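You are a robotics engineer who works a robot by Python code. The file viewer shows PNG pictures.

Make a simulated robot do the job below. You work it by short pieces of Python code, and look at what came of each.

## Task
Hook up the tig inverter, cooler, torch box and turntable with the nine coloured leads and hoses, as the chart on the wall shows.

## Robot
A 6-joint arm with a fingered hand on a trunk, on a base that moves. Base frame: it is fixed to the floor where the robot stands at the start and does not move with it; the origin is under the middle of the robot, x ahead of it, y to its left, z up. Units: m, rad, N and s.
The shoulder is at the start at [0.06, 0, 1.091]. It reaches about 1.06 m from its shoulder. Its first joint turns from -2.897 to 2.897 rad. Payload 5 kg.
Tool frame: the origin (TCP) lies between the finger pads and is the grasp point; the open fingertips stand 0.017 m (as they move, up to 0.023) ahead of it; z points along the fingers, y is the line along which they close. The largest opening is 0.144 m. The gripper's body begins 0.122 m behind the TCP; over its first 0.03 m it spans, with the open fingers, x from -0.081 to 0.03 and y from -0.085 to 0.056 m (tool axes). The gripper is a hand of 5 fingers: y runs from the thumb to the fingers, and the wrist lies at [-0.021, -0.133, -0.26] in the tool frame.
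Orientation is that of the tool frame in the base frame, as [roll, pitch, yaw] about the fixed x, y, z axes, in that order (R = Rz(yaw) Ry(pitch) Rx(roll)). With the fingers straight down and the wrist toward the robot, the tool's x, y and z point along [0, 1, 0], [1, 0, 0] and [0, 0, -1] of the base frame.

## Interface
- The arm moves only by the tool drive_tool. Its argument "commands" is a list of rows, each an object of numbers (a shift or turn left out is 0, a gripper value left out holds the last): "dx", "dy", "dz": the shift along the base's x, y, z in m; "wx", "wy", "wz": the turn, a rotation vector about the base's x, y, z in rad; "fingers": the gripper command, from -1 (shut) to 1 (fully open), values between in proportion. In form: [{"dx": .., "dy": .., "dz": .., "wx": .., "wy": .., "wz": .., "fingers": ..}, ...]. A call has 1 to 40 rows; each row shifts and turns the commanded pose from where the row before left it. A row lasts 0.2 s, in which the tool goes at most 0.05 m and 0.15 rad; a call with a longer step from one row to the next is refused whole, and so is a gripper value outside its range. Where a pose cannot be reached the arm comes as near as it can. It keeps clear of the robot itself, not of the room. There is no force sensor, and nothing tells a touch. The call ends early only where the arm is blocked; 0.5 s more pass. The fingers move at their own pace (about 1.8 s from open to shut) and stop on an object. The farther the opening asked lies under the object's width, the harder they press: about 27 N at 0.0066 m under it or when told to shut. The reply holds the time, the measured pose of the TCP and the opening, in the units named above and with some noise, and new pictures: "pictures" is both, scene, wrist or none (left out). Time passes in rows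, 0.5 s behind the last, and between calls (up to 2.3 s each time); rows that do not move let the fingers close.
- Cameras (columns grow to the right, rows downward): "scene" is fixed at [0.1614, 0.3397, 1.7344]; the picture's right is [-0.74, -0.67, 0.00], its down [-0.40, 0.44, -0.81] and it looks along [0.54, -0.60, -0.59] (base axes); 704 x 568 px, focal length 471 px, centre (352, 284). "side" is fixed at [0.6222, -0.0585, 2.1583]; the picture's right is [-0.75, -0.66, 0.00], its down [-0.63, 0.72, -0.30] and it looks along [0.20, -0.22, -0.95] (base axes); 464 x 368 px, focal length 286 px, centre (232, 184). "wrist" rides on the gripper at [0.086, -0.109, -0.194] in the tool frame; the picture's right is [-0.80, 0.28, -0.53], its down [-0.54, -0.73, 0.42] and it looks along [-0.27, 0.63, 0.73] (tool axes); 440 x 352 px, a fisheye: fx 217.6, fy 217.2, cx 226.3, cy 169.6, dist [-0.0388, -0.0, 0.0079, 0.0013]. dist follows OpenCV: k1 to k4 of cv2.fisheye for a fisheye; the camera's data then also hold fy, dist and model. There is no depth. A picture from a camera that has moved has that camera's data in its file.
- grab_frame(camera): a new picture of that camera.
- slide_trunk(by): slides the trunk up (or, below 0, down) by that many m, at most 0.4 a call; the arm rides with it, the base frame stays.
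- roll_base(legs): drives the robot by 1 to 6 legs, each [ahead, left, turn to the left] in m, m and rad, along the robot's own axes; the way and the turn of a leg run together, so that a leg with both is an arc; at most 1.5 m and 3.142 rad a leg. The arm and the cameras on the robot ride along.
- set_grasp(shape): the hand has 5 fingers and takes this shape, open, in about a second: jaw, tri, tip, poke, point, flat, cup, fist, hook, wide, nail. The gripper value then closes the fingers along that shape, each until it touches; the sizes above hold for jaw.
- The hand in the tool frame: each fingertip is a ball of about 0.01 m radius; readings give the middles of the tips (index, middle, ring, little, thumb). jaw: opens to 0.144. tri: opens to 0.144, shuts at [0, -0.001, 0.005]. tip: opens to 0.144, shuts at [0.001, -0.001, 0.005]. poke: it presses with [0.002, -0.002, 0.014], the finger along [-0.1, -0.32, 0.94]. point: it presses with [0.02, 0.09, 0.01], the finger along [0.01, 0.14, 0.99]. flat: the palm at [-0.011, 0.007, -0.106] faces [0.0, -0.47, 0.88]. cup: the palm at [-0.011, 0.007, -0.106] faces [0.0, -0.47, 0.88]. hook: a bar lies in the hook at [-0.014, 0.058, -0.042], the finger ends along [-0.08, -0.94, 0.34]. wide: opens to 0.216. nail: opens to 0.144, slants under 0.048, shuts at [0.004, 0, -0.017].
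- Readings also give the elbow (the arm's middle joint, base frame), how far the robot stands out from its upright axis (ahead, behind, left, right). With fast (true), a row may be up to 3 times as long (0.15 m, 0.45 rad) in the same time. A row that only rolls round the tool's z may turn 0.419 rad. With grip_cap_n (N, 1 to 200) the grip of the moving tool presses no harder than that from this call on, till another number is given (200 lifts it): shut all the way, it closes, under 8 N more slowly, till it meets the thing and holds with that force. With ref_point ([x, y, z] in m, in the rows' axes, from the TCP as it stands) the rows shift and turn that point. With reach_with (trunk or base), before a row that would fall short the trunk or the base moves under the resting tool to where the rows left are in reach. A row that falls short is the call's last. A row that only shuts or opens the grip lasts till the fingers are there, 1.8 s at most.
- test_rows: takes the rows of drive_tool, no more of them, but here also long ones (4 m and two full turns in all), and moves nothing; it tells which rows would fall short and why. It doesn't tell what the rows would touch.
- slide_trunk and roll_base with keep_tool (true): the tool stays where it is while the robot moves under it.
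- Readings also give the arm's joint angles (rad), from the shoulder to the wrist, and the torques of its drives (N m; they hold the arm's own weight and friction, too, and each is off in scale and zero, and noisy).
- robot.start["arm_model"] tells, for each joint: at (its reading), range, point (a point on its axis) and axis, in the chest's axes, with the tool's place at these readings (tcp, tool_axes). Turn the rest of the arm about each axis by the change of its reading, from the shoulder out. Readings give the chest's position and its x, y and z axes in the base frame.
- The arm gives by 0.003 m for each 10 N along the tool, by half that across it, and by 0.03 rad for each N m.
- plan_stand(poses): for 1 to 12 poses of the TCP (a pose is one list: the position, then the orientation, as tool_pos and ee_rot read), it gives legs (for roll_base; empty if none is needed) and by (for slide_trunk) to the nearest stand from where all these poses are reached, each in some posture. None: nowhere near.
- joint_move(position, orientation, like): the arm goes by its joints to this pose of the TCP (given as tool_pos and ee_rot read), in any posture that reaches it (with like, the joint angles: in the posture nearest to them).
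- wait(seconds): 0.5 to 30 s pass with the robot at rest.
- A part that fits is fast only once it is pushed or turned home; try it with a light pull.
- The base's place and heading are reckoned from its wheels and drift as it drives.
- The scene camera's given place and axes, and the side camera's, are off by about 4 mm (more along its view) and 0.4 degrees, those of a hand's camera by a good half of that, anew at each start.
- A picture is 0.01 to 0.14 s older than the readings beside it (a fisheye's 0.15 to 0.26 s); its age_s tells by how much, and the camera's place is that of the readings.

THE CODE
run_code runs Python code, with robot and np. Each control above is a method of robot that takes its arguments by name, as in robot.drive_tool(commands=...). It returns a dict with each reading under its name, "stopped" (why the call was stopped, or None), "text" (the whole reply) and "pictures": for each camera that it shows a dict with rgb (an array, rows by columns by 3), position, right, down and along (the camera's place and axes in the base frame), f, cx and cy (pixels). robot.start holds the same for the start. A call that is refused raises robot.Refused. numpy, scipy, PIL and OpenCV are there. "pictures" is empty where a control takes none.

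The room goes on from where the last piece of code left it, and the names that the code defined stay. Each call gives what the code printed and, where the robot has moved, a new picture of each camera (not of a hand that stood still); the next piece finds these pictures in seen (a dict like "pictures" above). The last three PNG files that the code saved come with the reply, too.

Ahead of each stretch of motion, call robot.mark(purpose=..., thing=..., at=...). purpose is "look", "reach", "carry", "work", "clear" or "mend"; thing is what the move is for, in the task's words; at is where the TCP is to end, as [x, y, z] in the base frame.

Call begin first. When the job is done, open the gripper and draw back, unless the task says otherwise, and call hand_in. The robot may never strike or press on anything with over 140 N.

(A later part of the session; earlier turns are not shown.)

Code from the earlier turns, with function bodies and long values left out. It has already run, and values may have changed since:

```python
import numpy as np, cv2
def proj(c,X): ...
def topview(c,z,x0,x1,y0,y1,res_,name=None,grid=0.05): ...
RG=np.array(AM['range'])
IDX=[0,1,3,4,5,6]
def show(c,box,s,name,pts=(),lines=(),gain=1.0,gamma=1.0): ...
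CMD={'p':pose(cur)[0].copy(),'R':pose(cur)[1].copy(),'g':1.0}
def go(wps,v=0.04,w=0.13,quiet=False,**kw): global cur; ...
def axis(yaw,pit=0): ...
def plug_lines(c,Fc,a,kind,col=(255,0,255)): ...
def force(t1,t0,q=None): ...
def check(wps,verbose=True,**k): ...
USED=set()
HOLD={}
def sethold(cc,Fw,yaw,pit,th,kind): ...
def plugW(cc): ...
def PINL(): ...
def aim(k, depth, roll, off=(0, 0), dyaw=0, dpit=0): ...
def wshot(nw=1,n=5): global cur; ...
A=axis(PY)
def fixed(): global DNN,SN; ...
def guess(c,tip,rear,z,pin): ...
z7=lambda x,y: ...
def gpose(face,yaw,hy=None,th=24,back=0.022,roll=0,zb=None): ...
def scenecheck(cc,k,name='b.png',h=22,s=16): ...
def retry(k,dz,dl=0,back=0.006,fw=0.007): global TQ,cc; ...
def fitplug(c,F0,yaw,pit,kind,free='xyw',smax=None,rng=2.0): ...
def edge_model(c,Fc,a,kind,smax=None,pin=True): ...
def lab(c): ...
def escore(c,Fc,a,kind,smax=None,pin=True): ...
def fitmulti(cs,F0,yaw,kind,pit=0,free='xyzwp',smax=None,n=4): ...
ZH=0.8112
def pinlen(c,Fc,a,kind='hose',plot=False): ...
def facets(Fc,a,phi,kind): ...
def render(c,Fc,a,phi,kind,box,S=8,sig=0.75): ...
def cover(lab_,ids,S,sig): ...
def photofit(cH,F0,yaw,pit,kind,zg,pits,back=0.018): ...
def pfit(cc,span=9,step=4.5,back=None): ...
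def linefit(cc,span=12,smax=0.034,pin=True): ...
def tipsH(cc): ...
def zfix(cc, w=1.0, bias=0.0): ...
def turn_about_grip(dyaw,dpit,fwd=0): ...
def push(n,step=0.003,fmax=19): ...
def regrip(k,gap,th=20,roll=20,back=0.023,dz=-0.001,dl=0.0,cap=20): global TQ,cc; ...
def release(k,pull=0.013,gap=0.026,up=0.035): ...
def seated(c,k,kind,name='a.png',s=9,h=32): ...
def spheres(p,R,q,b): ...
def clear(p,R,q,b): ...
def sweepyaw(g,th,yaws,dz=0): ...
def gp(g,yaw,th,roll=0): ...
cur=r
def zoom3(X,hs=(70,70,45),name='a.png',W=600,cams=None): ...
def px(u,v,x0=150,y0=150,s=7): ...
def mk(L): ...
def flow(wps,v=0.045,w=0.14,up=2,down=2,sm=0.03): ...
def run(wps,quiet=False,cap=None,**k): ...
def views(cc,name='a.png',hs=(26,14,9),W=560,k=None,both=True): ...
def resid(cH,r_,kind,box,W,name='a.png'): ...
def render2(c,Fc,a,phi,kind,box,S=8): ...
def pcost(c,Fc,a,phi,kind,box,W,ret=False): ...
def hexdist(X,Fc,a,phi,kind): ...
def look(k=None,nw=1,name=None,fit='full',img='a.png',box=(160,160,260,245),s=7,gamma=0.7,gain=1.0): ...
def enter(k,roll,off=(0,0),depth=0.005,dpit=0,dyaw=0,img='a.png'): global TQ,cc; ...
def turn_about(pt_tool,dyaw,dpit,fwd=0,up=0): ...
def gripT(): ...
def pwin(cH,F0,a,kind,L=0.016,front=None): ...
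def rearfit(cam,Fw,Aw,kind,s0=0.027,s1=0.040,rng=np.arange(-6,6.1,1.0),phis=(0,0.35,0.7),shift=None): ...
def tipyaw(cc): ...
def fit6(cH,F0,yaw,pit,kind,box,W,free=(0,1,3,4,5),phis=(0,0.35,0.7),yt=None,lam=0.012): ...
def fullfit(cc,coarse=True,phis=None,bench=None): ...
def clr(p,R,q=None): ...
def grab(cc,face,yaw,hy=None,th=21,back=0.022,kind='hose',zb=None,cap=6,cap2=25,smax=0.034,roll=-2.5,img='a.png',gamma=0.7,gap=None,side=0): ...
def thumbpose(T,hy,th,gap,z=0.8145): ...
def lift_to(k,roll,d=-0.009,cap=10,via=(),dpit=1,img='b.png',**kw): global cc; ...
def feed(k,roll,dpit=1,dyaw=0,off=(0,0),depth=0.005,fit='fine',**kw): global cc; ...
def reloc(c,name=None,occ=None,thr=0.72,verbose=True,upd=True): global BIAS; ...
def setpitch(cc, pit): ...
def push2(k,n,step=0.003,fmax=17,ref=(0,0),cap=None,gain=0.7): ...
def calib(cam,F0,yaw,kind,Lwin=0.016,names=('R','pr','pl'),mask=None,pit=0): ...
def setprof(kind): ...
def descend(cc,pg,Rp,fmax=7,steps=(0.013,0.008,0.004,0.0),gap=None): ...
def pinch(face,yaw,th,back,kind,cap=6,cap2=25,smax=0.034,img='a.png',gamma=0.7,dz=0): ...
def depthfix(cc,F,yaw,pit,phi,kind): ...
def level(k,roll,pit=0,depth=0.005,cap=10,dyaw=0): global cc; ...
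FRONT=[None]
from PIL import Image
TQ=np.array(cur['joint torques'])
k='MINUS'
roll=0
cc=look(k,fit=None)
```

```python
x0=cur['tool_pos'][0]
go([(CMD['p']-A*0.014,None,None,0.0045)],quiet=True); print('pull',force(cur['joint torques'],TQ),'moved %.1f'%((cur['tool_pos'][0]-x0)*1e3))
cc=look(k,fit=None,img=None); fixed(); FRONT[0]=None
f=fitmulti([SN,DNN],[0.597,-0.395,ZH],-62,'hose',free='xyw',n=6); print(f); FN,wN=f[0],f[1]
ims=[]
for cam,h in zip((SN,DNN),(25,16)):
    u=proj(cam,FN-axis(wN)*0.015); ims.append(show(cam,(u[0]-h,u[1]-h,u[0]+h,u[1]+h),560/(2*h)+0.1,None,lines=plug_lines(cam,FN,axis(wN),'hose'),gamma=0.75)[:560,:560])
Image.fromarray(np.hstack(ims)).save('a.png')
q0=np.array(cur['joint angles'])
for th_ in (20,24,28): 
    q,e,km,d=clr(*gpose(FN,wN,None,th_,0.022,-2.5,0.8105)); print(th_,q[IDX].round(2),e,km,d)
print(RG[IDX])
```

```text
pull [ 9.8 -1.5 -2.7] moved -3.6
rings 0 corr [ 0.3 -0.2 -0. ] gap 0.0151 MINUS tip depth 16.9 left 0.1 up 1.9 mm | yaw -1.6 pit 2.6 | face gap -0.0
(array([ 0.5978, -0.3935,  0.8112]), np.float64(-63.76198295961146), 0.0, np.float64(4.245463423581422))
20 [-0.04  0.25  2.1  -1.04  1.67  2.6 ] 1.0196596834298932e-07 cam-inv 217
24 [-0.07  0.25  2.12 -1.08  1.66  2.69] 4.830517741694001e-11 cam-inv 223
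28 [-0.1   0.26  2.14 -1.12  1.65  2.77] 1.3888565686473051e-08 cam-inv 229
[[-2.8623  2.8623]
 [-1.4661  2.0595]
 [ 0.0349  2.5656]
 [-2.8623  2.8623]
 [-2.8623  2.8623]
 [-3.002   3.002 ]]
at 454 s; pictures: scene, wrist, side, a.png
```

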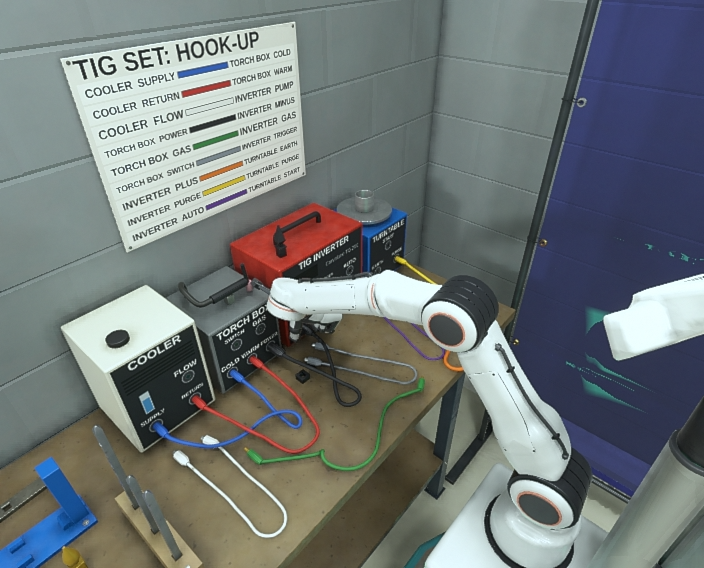

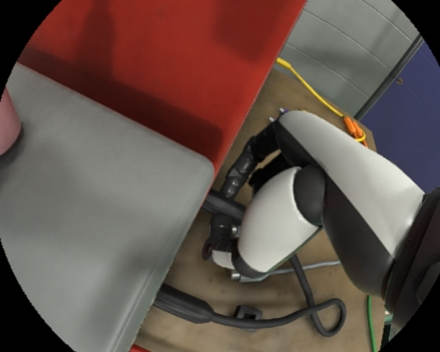

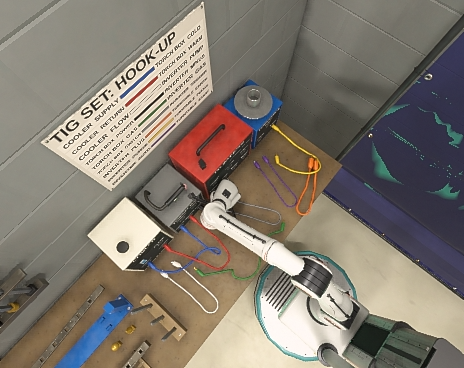

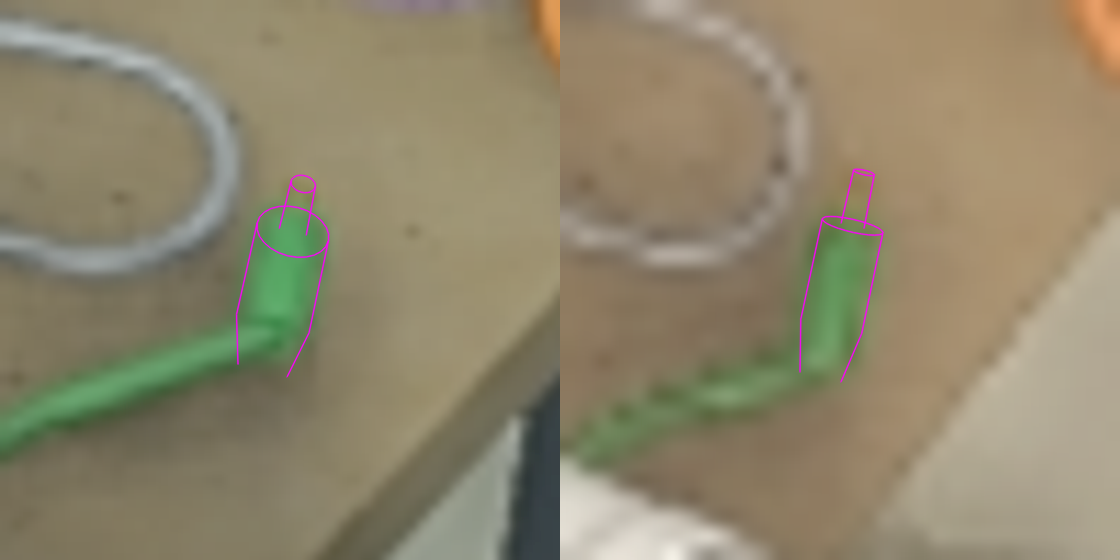

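```python
USED.add('MINUS')
f=fitmulti([SN,DNN],FN+[0,0,0.001],wN,'hose',pit=-15,free='xyzwp',n=6); print(f)
robot.mark(purpose='clear',thing='black plug in inverter MINUS',at=(CMD['p']-CMD['R'][:,2]*0.035).tolist())
go([(CMD['p']+A*0.005,None,0.031)],quiet=True)
go([(CMD['p']-CMD['R'][:,2]*0.035-A*0.008,None,None,0.02)],quiet=True)
th=22
pg,Rp=gpose(FN,wN,None,th,0.022,-2.5,0.8105)
robot.mark(purpose='reach',thing='near plug of the green hose',at=pg.tolist())
run([gp([0.85,-0.31,0.925],-3,19,0)+(0.026,),gp([0.66,-0.365,0.91],-48,21,-2)+(None,),(pg+[0,0,0.045],Rp,None,0.035)])
cc=reloc(wshot(),verbose=True); fixed()
f=fitmulti([SN,DNN,cc],f[0],f[1],'hose',pit=f[2],free='xyzwp',n=4); print(f)
ims=[]
for cam,h in zip((cc,SN,DNN),(45,25,16)):
    u=proj(cam,FN-axis(wN)*0.015); ims.append(show(cam,(u[0]-h,u[1]-h,u[0]+h,u[1]+h),560/(2*h)+0.1,None,lines=plug_lines(cam,f[0],axis(f[1],f[2]),'hose'),gamma=0.75)[:560,:560])
Image.fromarray(np.hstack(ims)).save('a.png')
seated(SN,'MINUS','power','b.png',s=10,h=30);
```

```text
(array([ 0.5947, -0.3876,  0.8086]), np.float64(-63.4477388191542), np.float64(-33.15699483797321), np.float64(4.563328769054191))
rows 12 ikerr 0.0000 jump 0.10 marg 0.47 qend [-0.05  0.17  2.08 -1.11  1.79  2.53] clear {}
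t458.6 tcp [ 0.5909 -0.3715  0.8379] err mm [ 1.8  5.9 -0.5] rot [-0.   0.3 -0.1] gap 0.0261 q [-0.07  0.18  2.07 -1.1   1.8   2.53]
reloc [ 0.3 -0.2 -0.   0.   0.   0. ] 
(array([ 0.598 , -0.3893,  0.8123]), np.float64(-34.526203991491144), np.float64(-45.86564925318001), np.float64(3.4802193437524203))
at 459 s; pictures: scene, wrist, side, a.png, b.png
```

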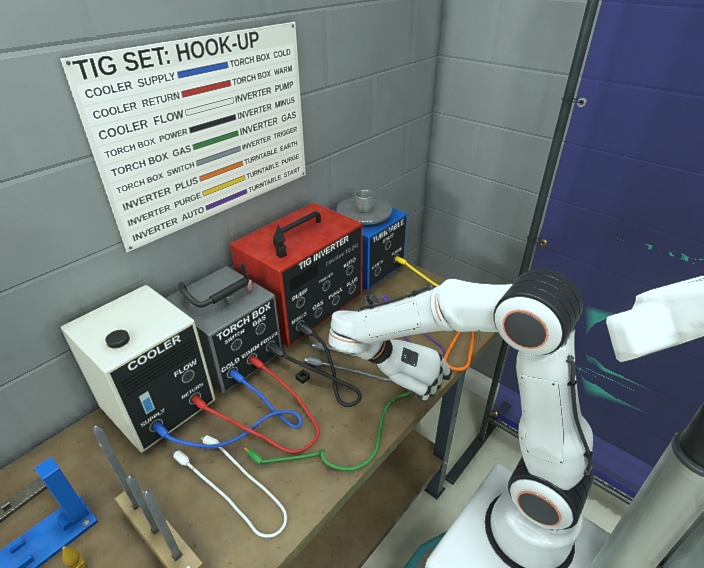

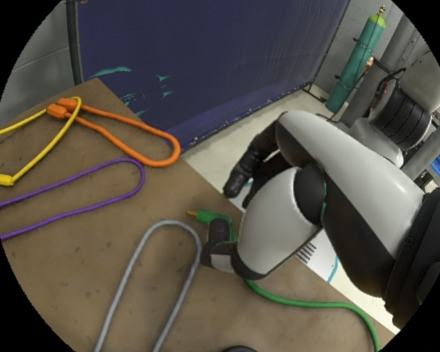

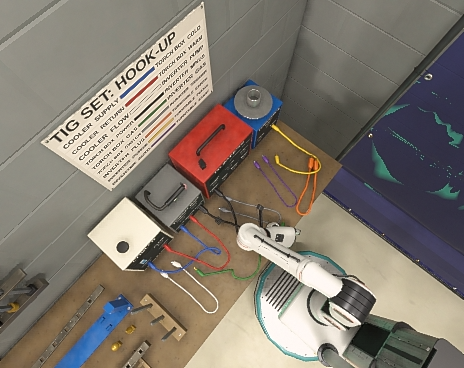

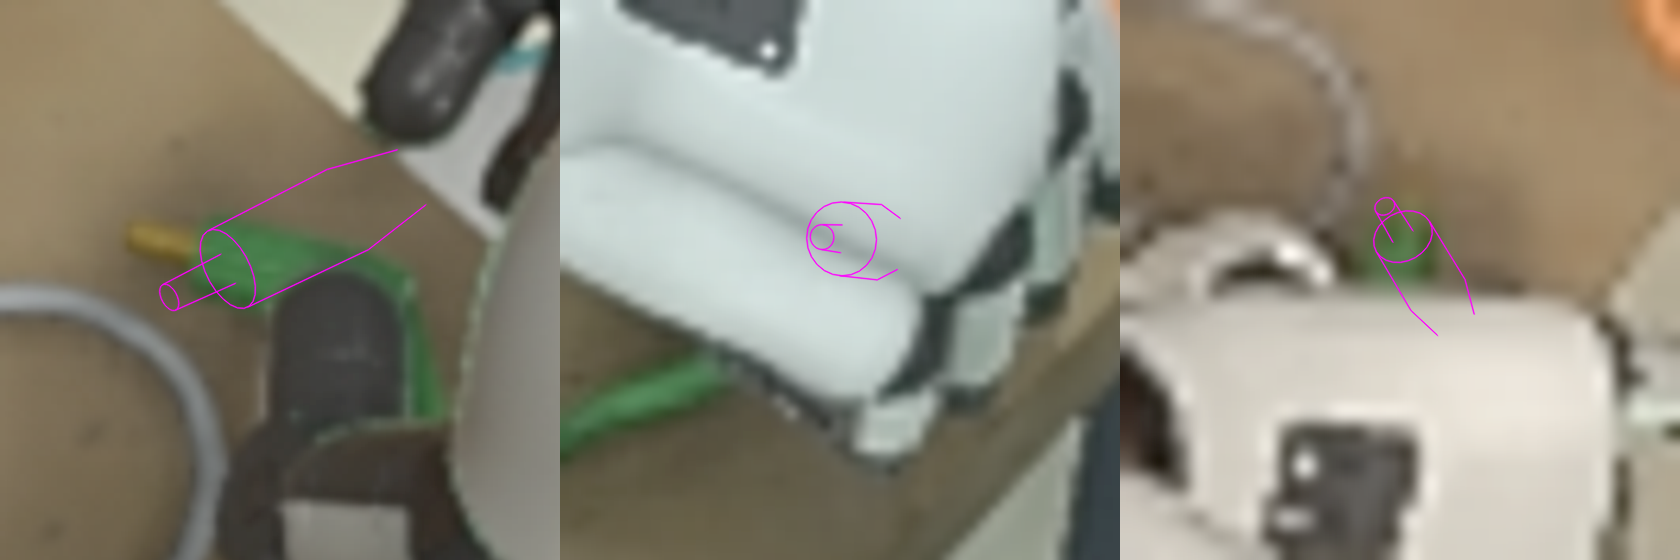

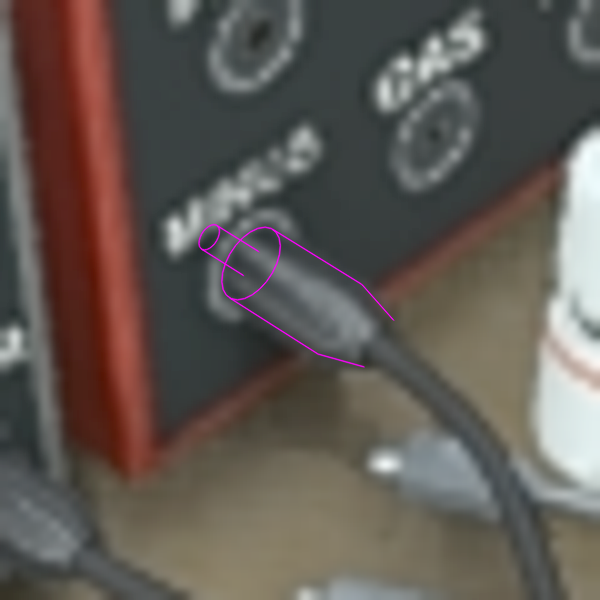

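```python
ims=[]
for p_ in (0,-15):
    f=fitplug(cc,np.array([0.5975,-0.393,0.811]),-63,p_,'hose',smax=0.03); print(f)
    u=proj(cc,FN-axis(wN)*0.015); h=45; ims.append(show(cc,(u[0]-h,u[1]-h,u[0]+h,u[1]+h),8,None,lines=plug_lines(cc,f[0],axis(f[1],f[2]),'hose'),gamma=0.75))
Image.fromarray(np.hstack(ims)).save('a.png')
topview(cc,0.8065,0.52,0.70,-0.47,-0.25,0.0003,'b.png',grid=0.02);
```

```text
(array([ 0.5985, -0.396 ,  0.811 ]), np.float64(-58.58961613358664), 0.0, np.float64(3.4448583907093697))
(array([ 0.5984, -0.3957,  0.811 ]), np.float64(-66.64908305047435), -15.0, np.float64(3.4580364617733212))
at 459 s; pictures: a.png, b.png
```

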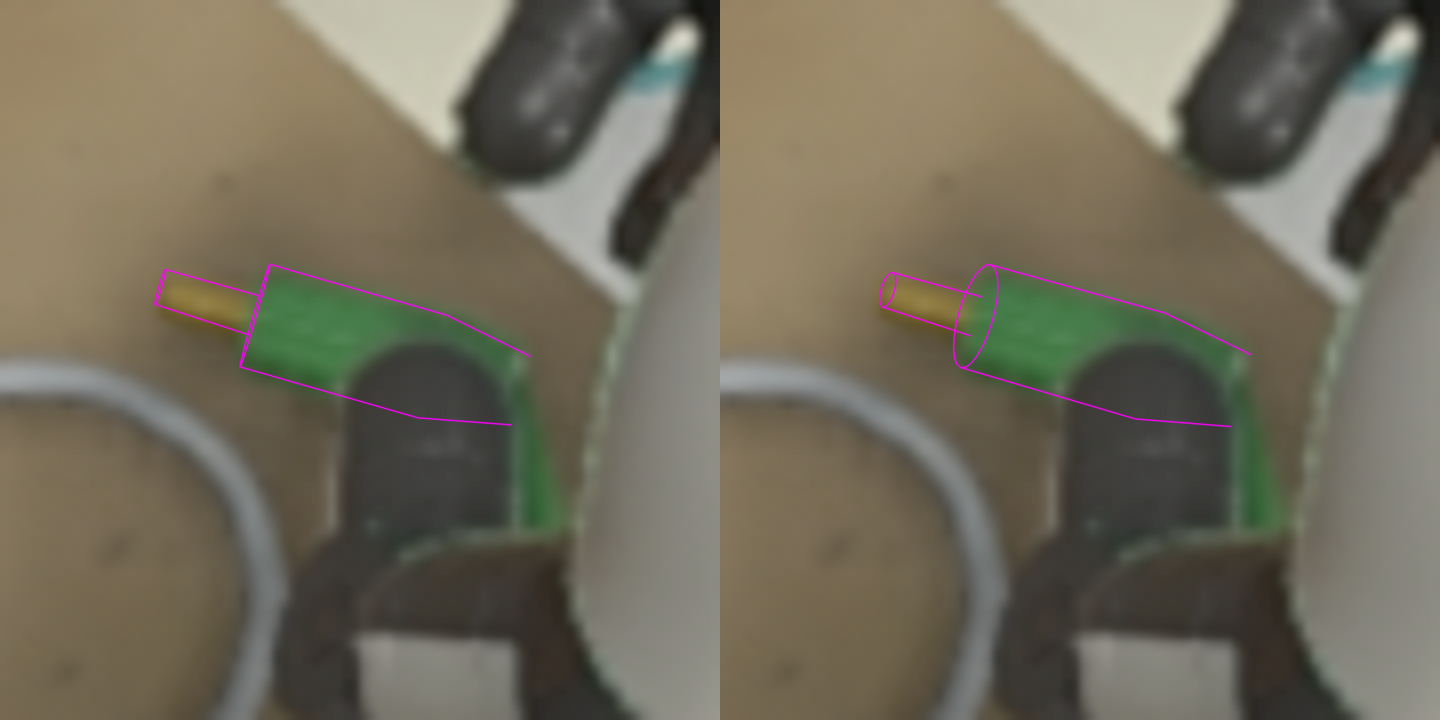

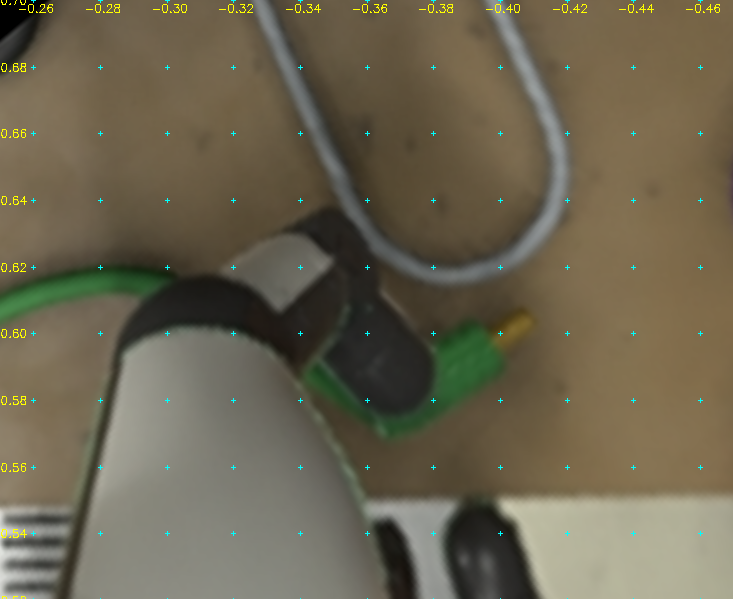

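```python
FN,wN=np.array([0.5983,-0.3955,0.811]),-65
pg,Rp=gpose(FN,wN,None,th,0.0205,-2.5,0.8135); pg=pg-0.002*axis(wN+90)
descend(cc,pg,Rp,steps=(0.014,0.005,0.0),gap=0.025)
HOLD['back']=0.021
go([(None,None,-1)],grip_cap_n=6,quiet=True); g1=cur['finger_gap']
go([(None,None,-1)],grip_cap_n=20,quiet=True)
cc=reloc(wshot(),verbose=False); T=cc['tp']+cc['tips'][[0,4]]@cc['tR'].T; print(g1,cc['gap'],T)
g=T.mean(0)-axis(wN+90)*0.0; f=fitplug(cc,np.r_[(g+axis(wN)*0.021)[:2],0.811],wN,-12,'hose',smax=0.034,rng=2.5); print(f)
sethold(cc,f[0],f[1],-12,th,'hose'); HOLD.update(zb=0.001,dyaw=0); fullfit(cc,False)
show(cc,(165,165,265,255),7,'a.png',lines=plug_lines(cc,*plugW(cc),'hose'),gamma=0.7); print(plugW(cc))
```

```text
[ 1.9 -0.6 -2.3] [0.8289 0.8282]
[ 2.4 -0.6 -2.7] [0.8184 0.8177]
[ 2.9 -1.  -4.4] [0.813  0.8123]
0.012 0.0089 [[ 0.575  -0.3836  0.8143]
 [ 0.6017 -0.3692  0.8145]]
(array([ 0.5966, -0.3944,  0.811 ]), np.float64(-65.81332841799787), -12.0, np.float64(3.838448518144564))
fit 1.60 F [15.9  2.5 13.4] yaw 3.3 (tips 3.2) pit -8.8 phi 39 contact [7.3 7.3] back 20.1 sink 0.8
(array([ 0.5971, -0.394 ,  0.8106]), array([ 0.4649, -0.8727, -0.1496]))
at 464 s; pictures: scene, wrist, side, a.png
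```

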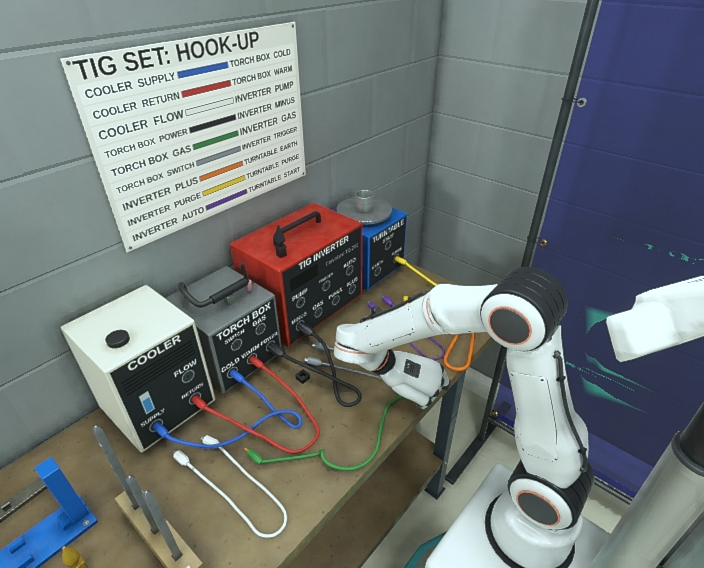

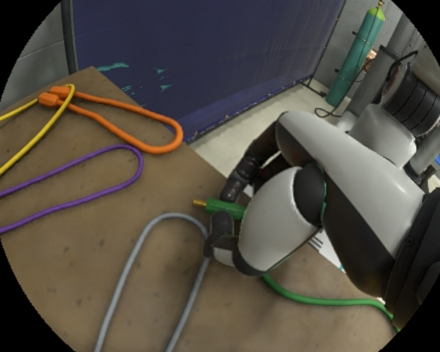

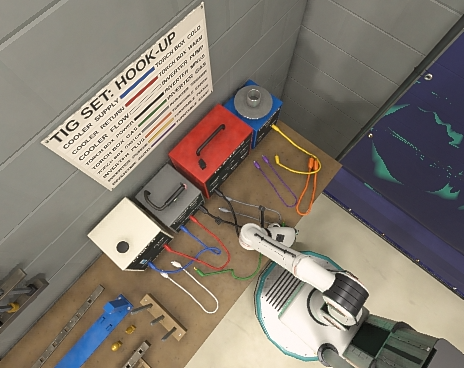

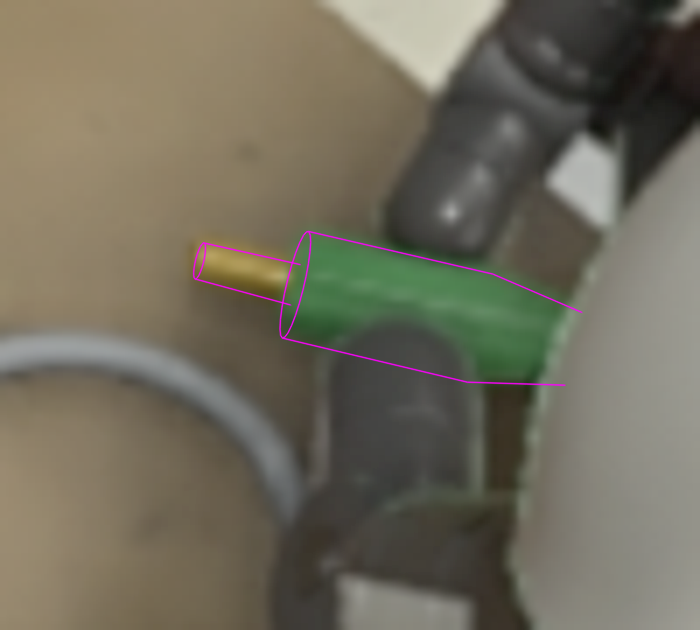

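```python
k='IGAS'; roll=3
q0=np.array(cur['joint angles']); print([ (r_,)+clr(*aim(k,PINL()+0.005,r_))[2:] for r_ in (0,10,20,27)])
lift_to(k,roll,d=-0.016,cap=11,via=[gp([0.61,-0.385,0.85],-57,22,-2)+(None,0.02),gp([0.70,-0.395,0.885],-32,24,0)+(None,0.035),gp([0.81,-0.38,0.875],-10,28,2)+(None,0.035)],dpit=0,zo=0.0,thing='near plug of the green hose',fit='full')
```

```text
[(0, 'cam-inv', 10), (10, 'cam-inv', 13), (20, 'cam-inv', 17), (27, 'cam-inv', 19)]
rings 5 corr [0.8 0.9 0.1] gap 0.0091 fit 2.21 F [16.1  2.6 11.9] yaw 3.8 (tips 3.2) pit -8.6 phi 24 contact [7.3 7.3] back 20.5 sink 2.4
IGAS tip depth -14.1 left -0.7 up -3.9 mm | yaw 0.4 pit -0.1 | face gap 29.1
at 468 s; pictures: scene, wrist, side, b.png
```

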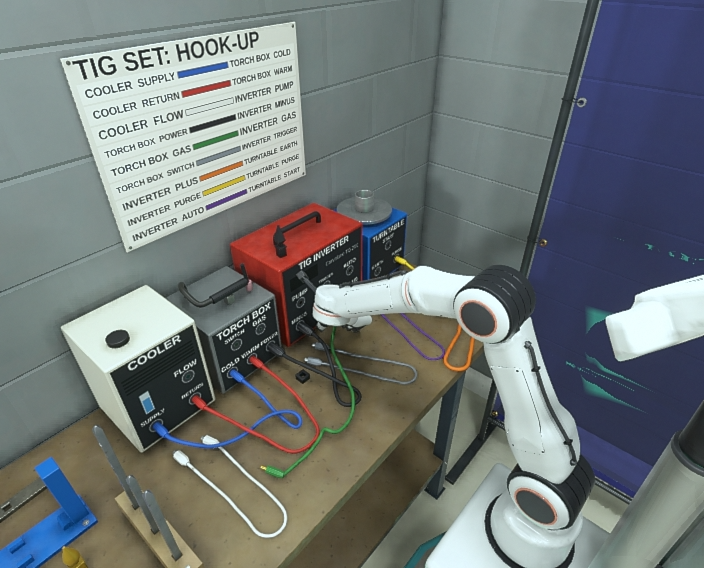

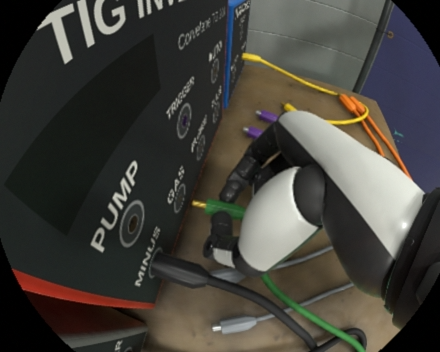

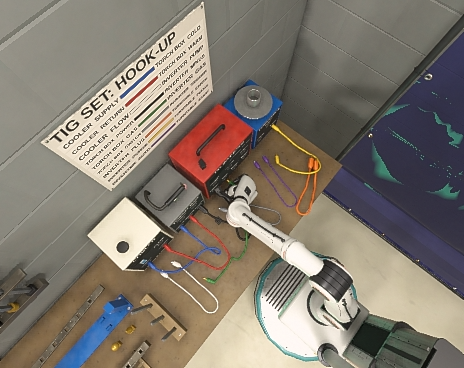

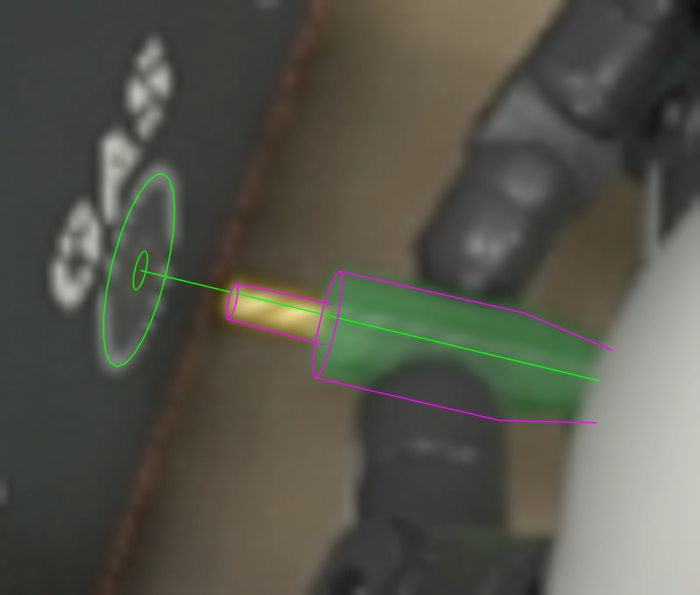

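```python
feed(k,roll,dpit=1,depth=0.005)
```

```text
rings 4 corr [0.7 0.2 0.6] gap 0.0091 fit 2.88 F [16.   2.4 11.7] yaw 3.3 (tips 3.2) pit -9.2 phi 25 contact [7.3 7.3] back 20.4 sink 2.3
IGAS tip depth -5.4 left -1.5 up 0.4 mm | yaw -0.6 pit 0.4 | face gap 20.4
force [ 0.7 -1.3 -1.8]
rings 2 corr [ 0.3 -0.3  0.2] gap 0.009 IGAS tip depth 4.1 left 0.5 up 0.6 mm | yaw -0.1 pit 0.8 | face gap 10.9
force [ 0.8 -0.9 -1.6]
at 471 s; pictures: scene, wrist, side, a.png, b.png
```

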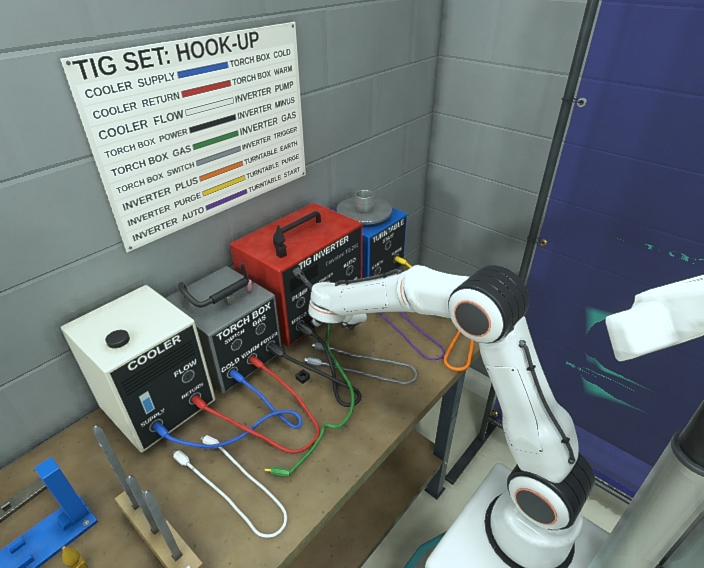

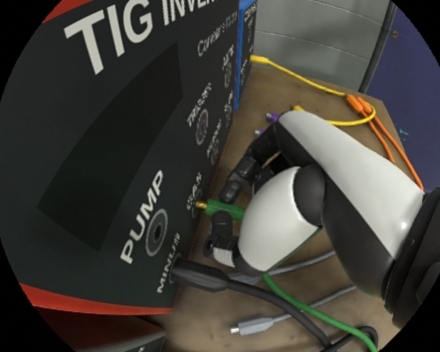

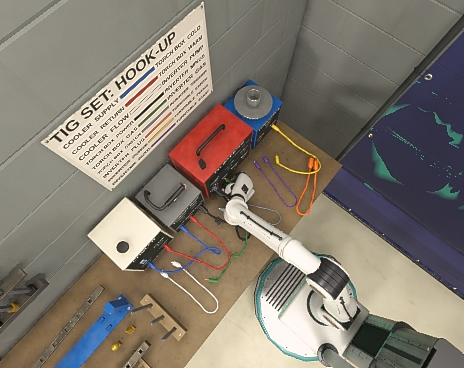

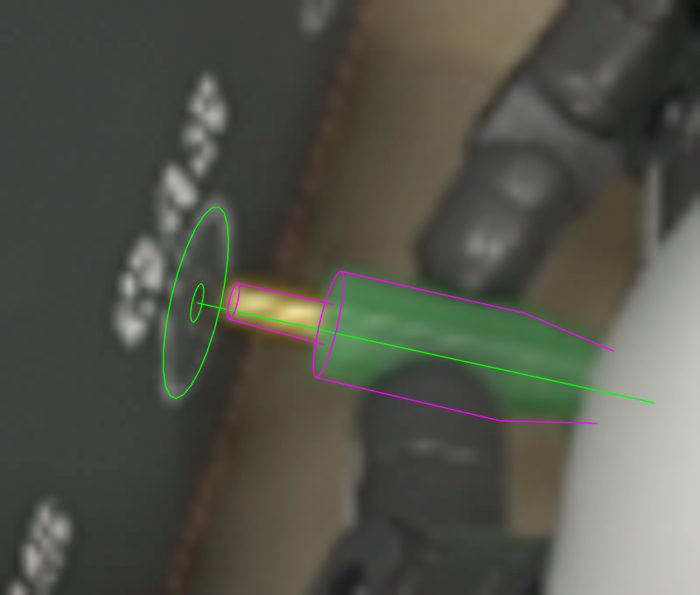

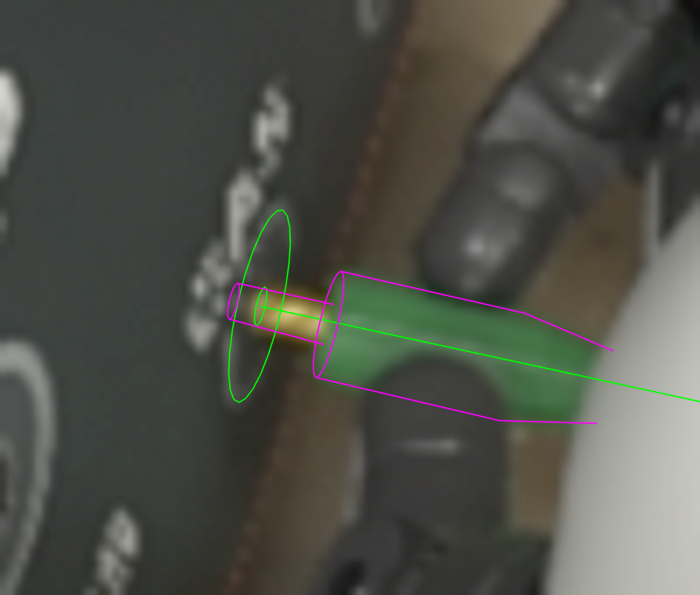

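```python
print(check([(CMD['p']+A*0.017,None,None)]))
push2(k,7,step=0.003,cap=27,fmax=18)
cc=look(k,fit=None); print(force(cc['tq'],TQ))
```

```text
rows 1 ikerr 0.0000 jump 0.05 marg 0.77 qend [ 0.03  0.46  1.68 -1.21  0.87  2.23] clear {'cam-inv': 18}
True
[-2.   1.  -1.1] off [1.  0.3] face gap 9.1 gap 0.0074
[-1.6  0.8 -1.5] off [0.6 0.2] face gap 5.7 gap 0.007
[-7.5  0.2 -0.3] off [-0.2  0.4] face gap 6.0 gap 0.007
[-7.   3.5 -1. ] off [1.  0.7] face gap 2.5 gap 0.0071
[-7.9  2.   0.1] off [-1.1  0.2] face gap 0.7 gap 0.0075
[-12.1   3.    1.1] off [0.3 1.2] face gap -2.6 gap 0.0078
[-15.8   3.5   2.2] off [0.7 0.1] face gap -4.1 gap 0.0084
rings 2 corr [-0.1  1.1 -0.2] gap 0.0085 IGAS tip depth 18.9 left -0.3 up 0.9 mm | yaw -0.1 pit 0.9 | face gap -3.9
[-14.5   3.1   1.2]
at 476 s; pictures: scene, wrist, side, a.png
```

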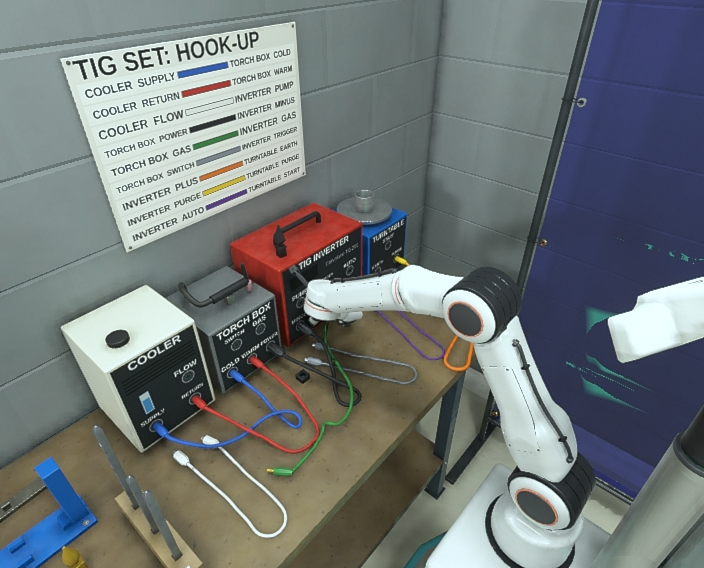

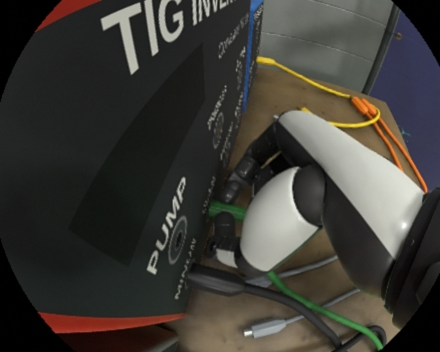

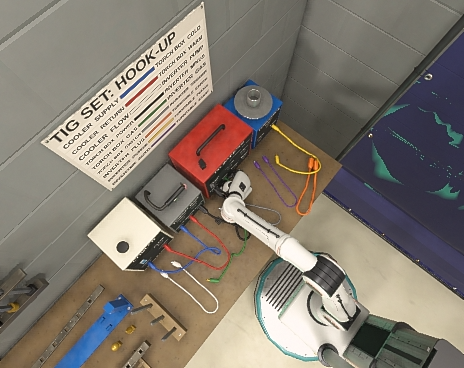

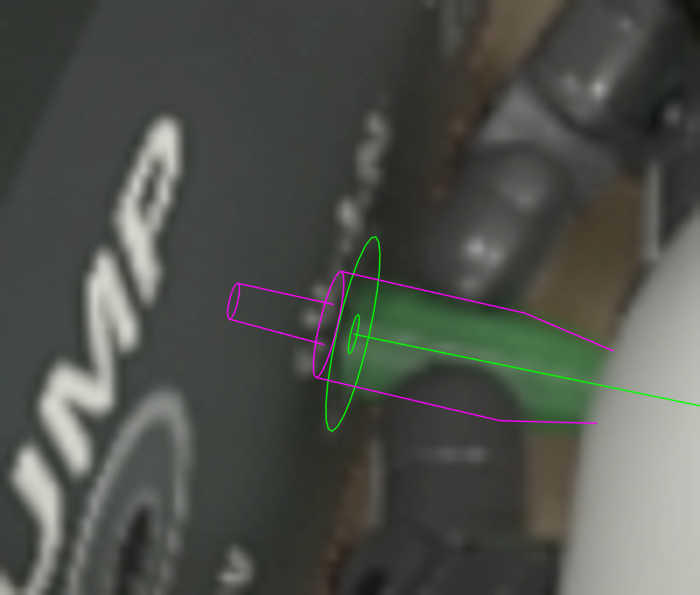

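```python
def pulltest(d=0.013):
    global cc
    x0=cur['tool_pos'][0]
    go([(CMD['p']-A*d,None,None,0.0045)],quiet=True); print('pull',force(cur['joint torques'],TQ),'moved %.1f'%((cur['tool_pos'][0]-x0)*1e3))
    cc=look(k,fit=None,img='b.png'); fixed()
def fitshow(F,w,kind,cams,hs,pit=0,free='xyw',name='a.png',smax=None):
    f=fitmulti(cams,F,w,kind,pit=pit,free=free,n=6,smax=smax); print(f); ims=[]
    for cam,h in zip(cams,hs):
        u=proj(cam,f[0]-axis(f[1])*0.015); ims.append(show(cam,(u[0]-h,u[1]-h,u[0]+h,u[1]+h),560/(2*h)+0.1,None,lines=plug_lines(cam,f[0],axis(f[1],f[2]),kind),gamma=0.75)[:560,:560])
    Image.fromarray(np.hstack(ims)).save(name); return f
pulltest()
topview(SN,ZH,0.5,0.98,-0.55,0.2,0.0006,'a.png'); topview(DNN,ZH,0.5,0.98,-0.55,0.2,0.0006,'c.png');
```

```text
pull [ 9.3 -0.2  0.7] moved -2.7
rings 3 corr [ 0.6  0.3 -0.3] gap 0.007 IGAS tip depth 16.3 left 0.5 up 1.1 mm | yaw 0.3 pit 0.9 | face gap -1.3
at 477 s; pictures: scene, wrist, side, b.png, a.png, c.png
```

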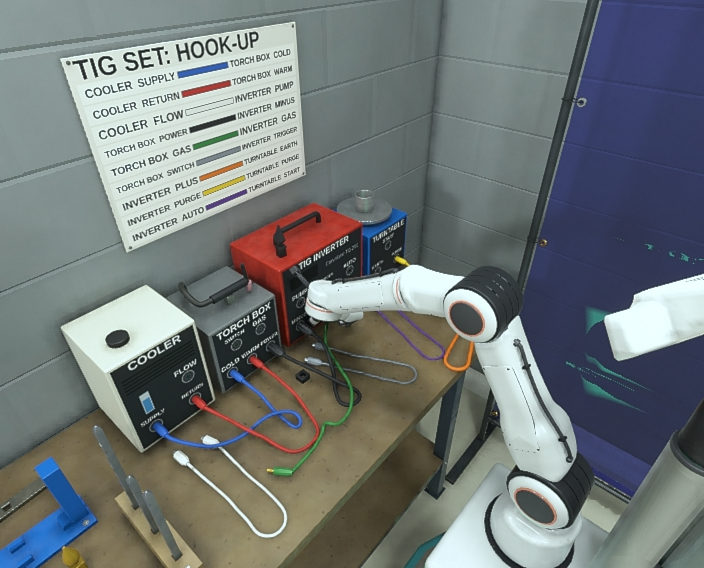

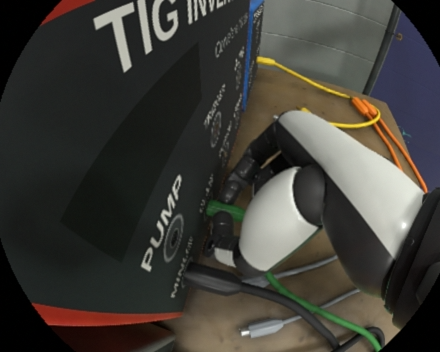

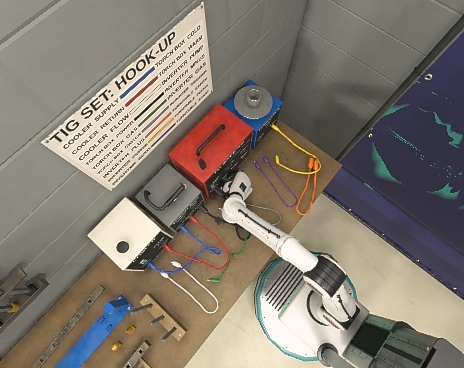

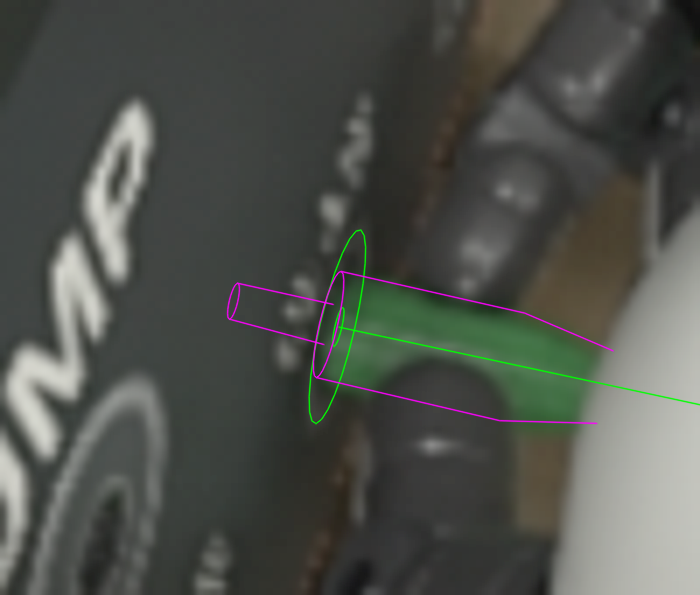

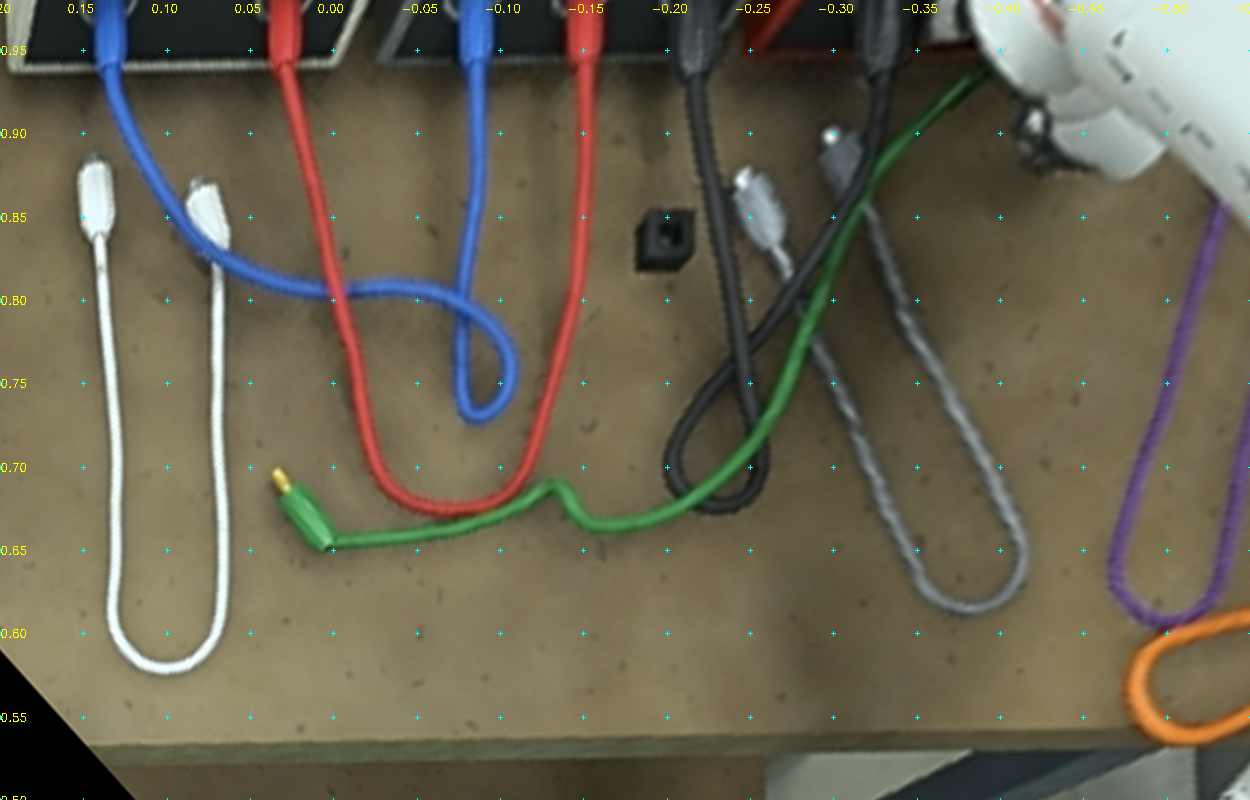

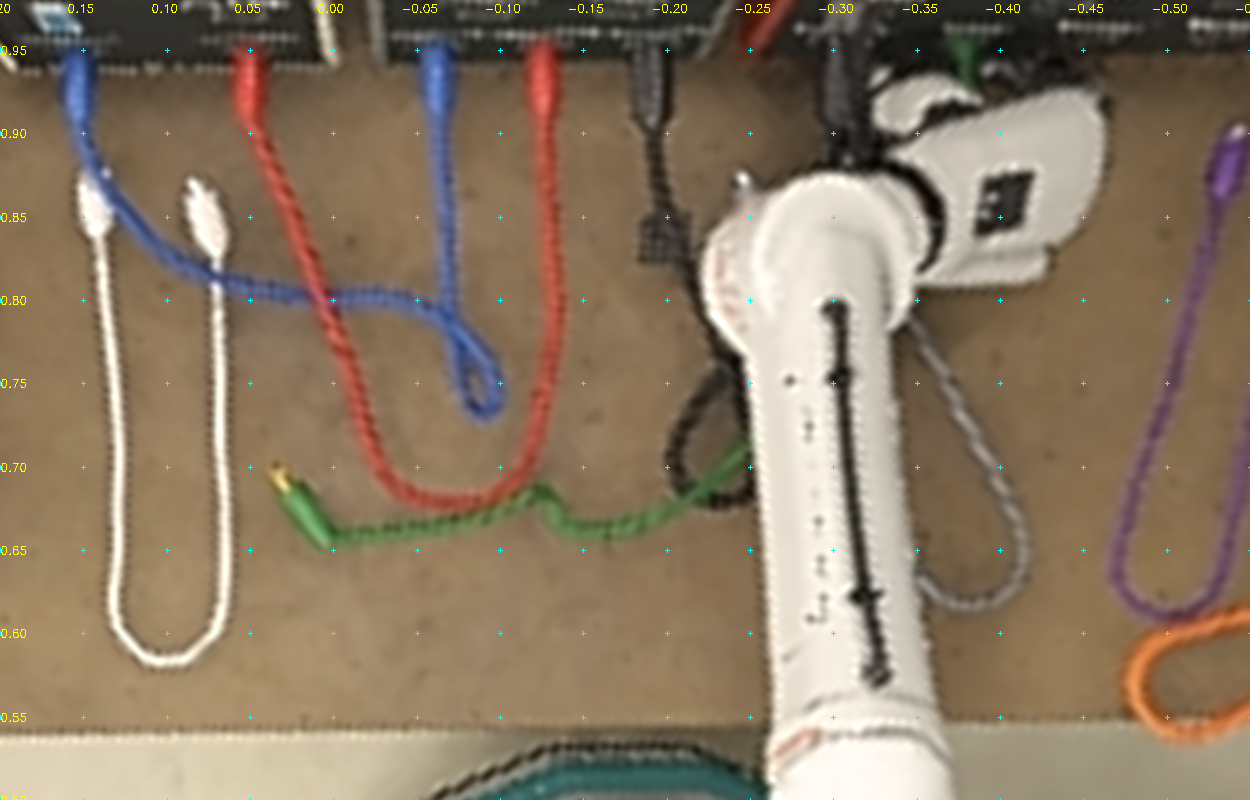

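```python
USED.add('IGAS')
f=fitshow([0.689,0.026,ZH],37,'hose',[SN,DNN],(25,16),name='c.png'); FN,wN=f[0],f[1]
th=22; pg,Rp=gpose(FN,wN,None,th,0.022,-2.5,0.8105); q0=np.array(cur['joint angles']); q,e,km,d=clr(pg,Rp); print(q[IDX],e,km,d)
robot.mark(purpose='clear',thing='green plug in inverter GAS',at=(CMD['p']-CMD['R'][:,2]*0.035).tolist())
go([(CMD['p']+A*0.004,None,0.025)],quiet=True)
go([(CMD['p']-CMD['R'][:,2]*0.035-A*0.008,None,None,0.02)],quiet=True)
robot.mark(purpose='reach',thing='other plug of the green hose',at=pg.tolist())
run([gp([0.85,-0.34,0.945],0,26,2)+(0.026,),gp([0.71,-0.09,0.92],28,22,-1)+(None,),(pg+[0,0,0.035],Rp,None,0.035)])
cc=reloc(wshot(),verbose=True); f1=fitplug(cc,FN,wN,0,'hose'); print(f1)
u=proj(cc,FN-axis(wN)*0.02); show(cc,(u[0]-50,u[1]-50,u[0]+50,u[1]+50),7,'a.png',lines=plug_lines(cc,f1[0],axis(f1[1]),'hose'),gamma=0.7); fixed()
seated(SN,'IGAS','hose','b.png',s=10,h=30);
```

```text
(array([0.6857, 0.0261, 0.8112]), np.float64(39.19227795369048), 0.0, np.float64(5.5695027613834505))
[-0.814   0.132   2.2702 -1.3769  0.98    2.4013] 7.433725508932291e-11 cam-file 134
rows 14 ikerr 0.0000 jump 0.12 marg 0.32 qend [-0.81  0.06  2.25 -1.32  1.03  2.27] clear {}
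t482.4 tcp [0.6734 0.0175 0.8294] err mm [1.4 3.6 1. ] rot [ 0.1  0.2 -0.1] gap 0.0267 q [-0.82  0.07  2.23 -1.31  1.04  2.26]
reloc [ 0.2 -0.3  0.2 -0.1 -1.3 -0.6] SWITCH:0.98(-0.1,0.0) TGAS:0.97(-0.0,0.0) IPURGE:0.76(0.2,-0.1) PLUS:0.79(-0.0,-0.0) PUMP:0.94(-0.1,-0.0) TRIGGER:0.90(0.0,0.0) AUTO:0.89(0.1,-0.0) EARTH:0.73(-0.0,0.1) START:0.85(-0.0,0.0)
(array([0.6849, 0.0268, 0.8112]), np.float64(37.12908830046807), 0.0, np.float64(4.482967429887148))
at 483 s; pictures: scene, wrist, side, c.png, a.png, b.png
```

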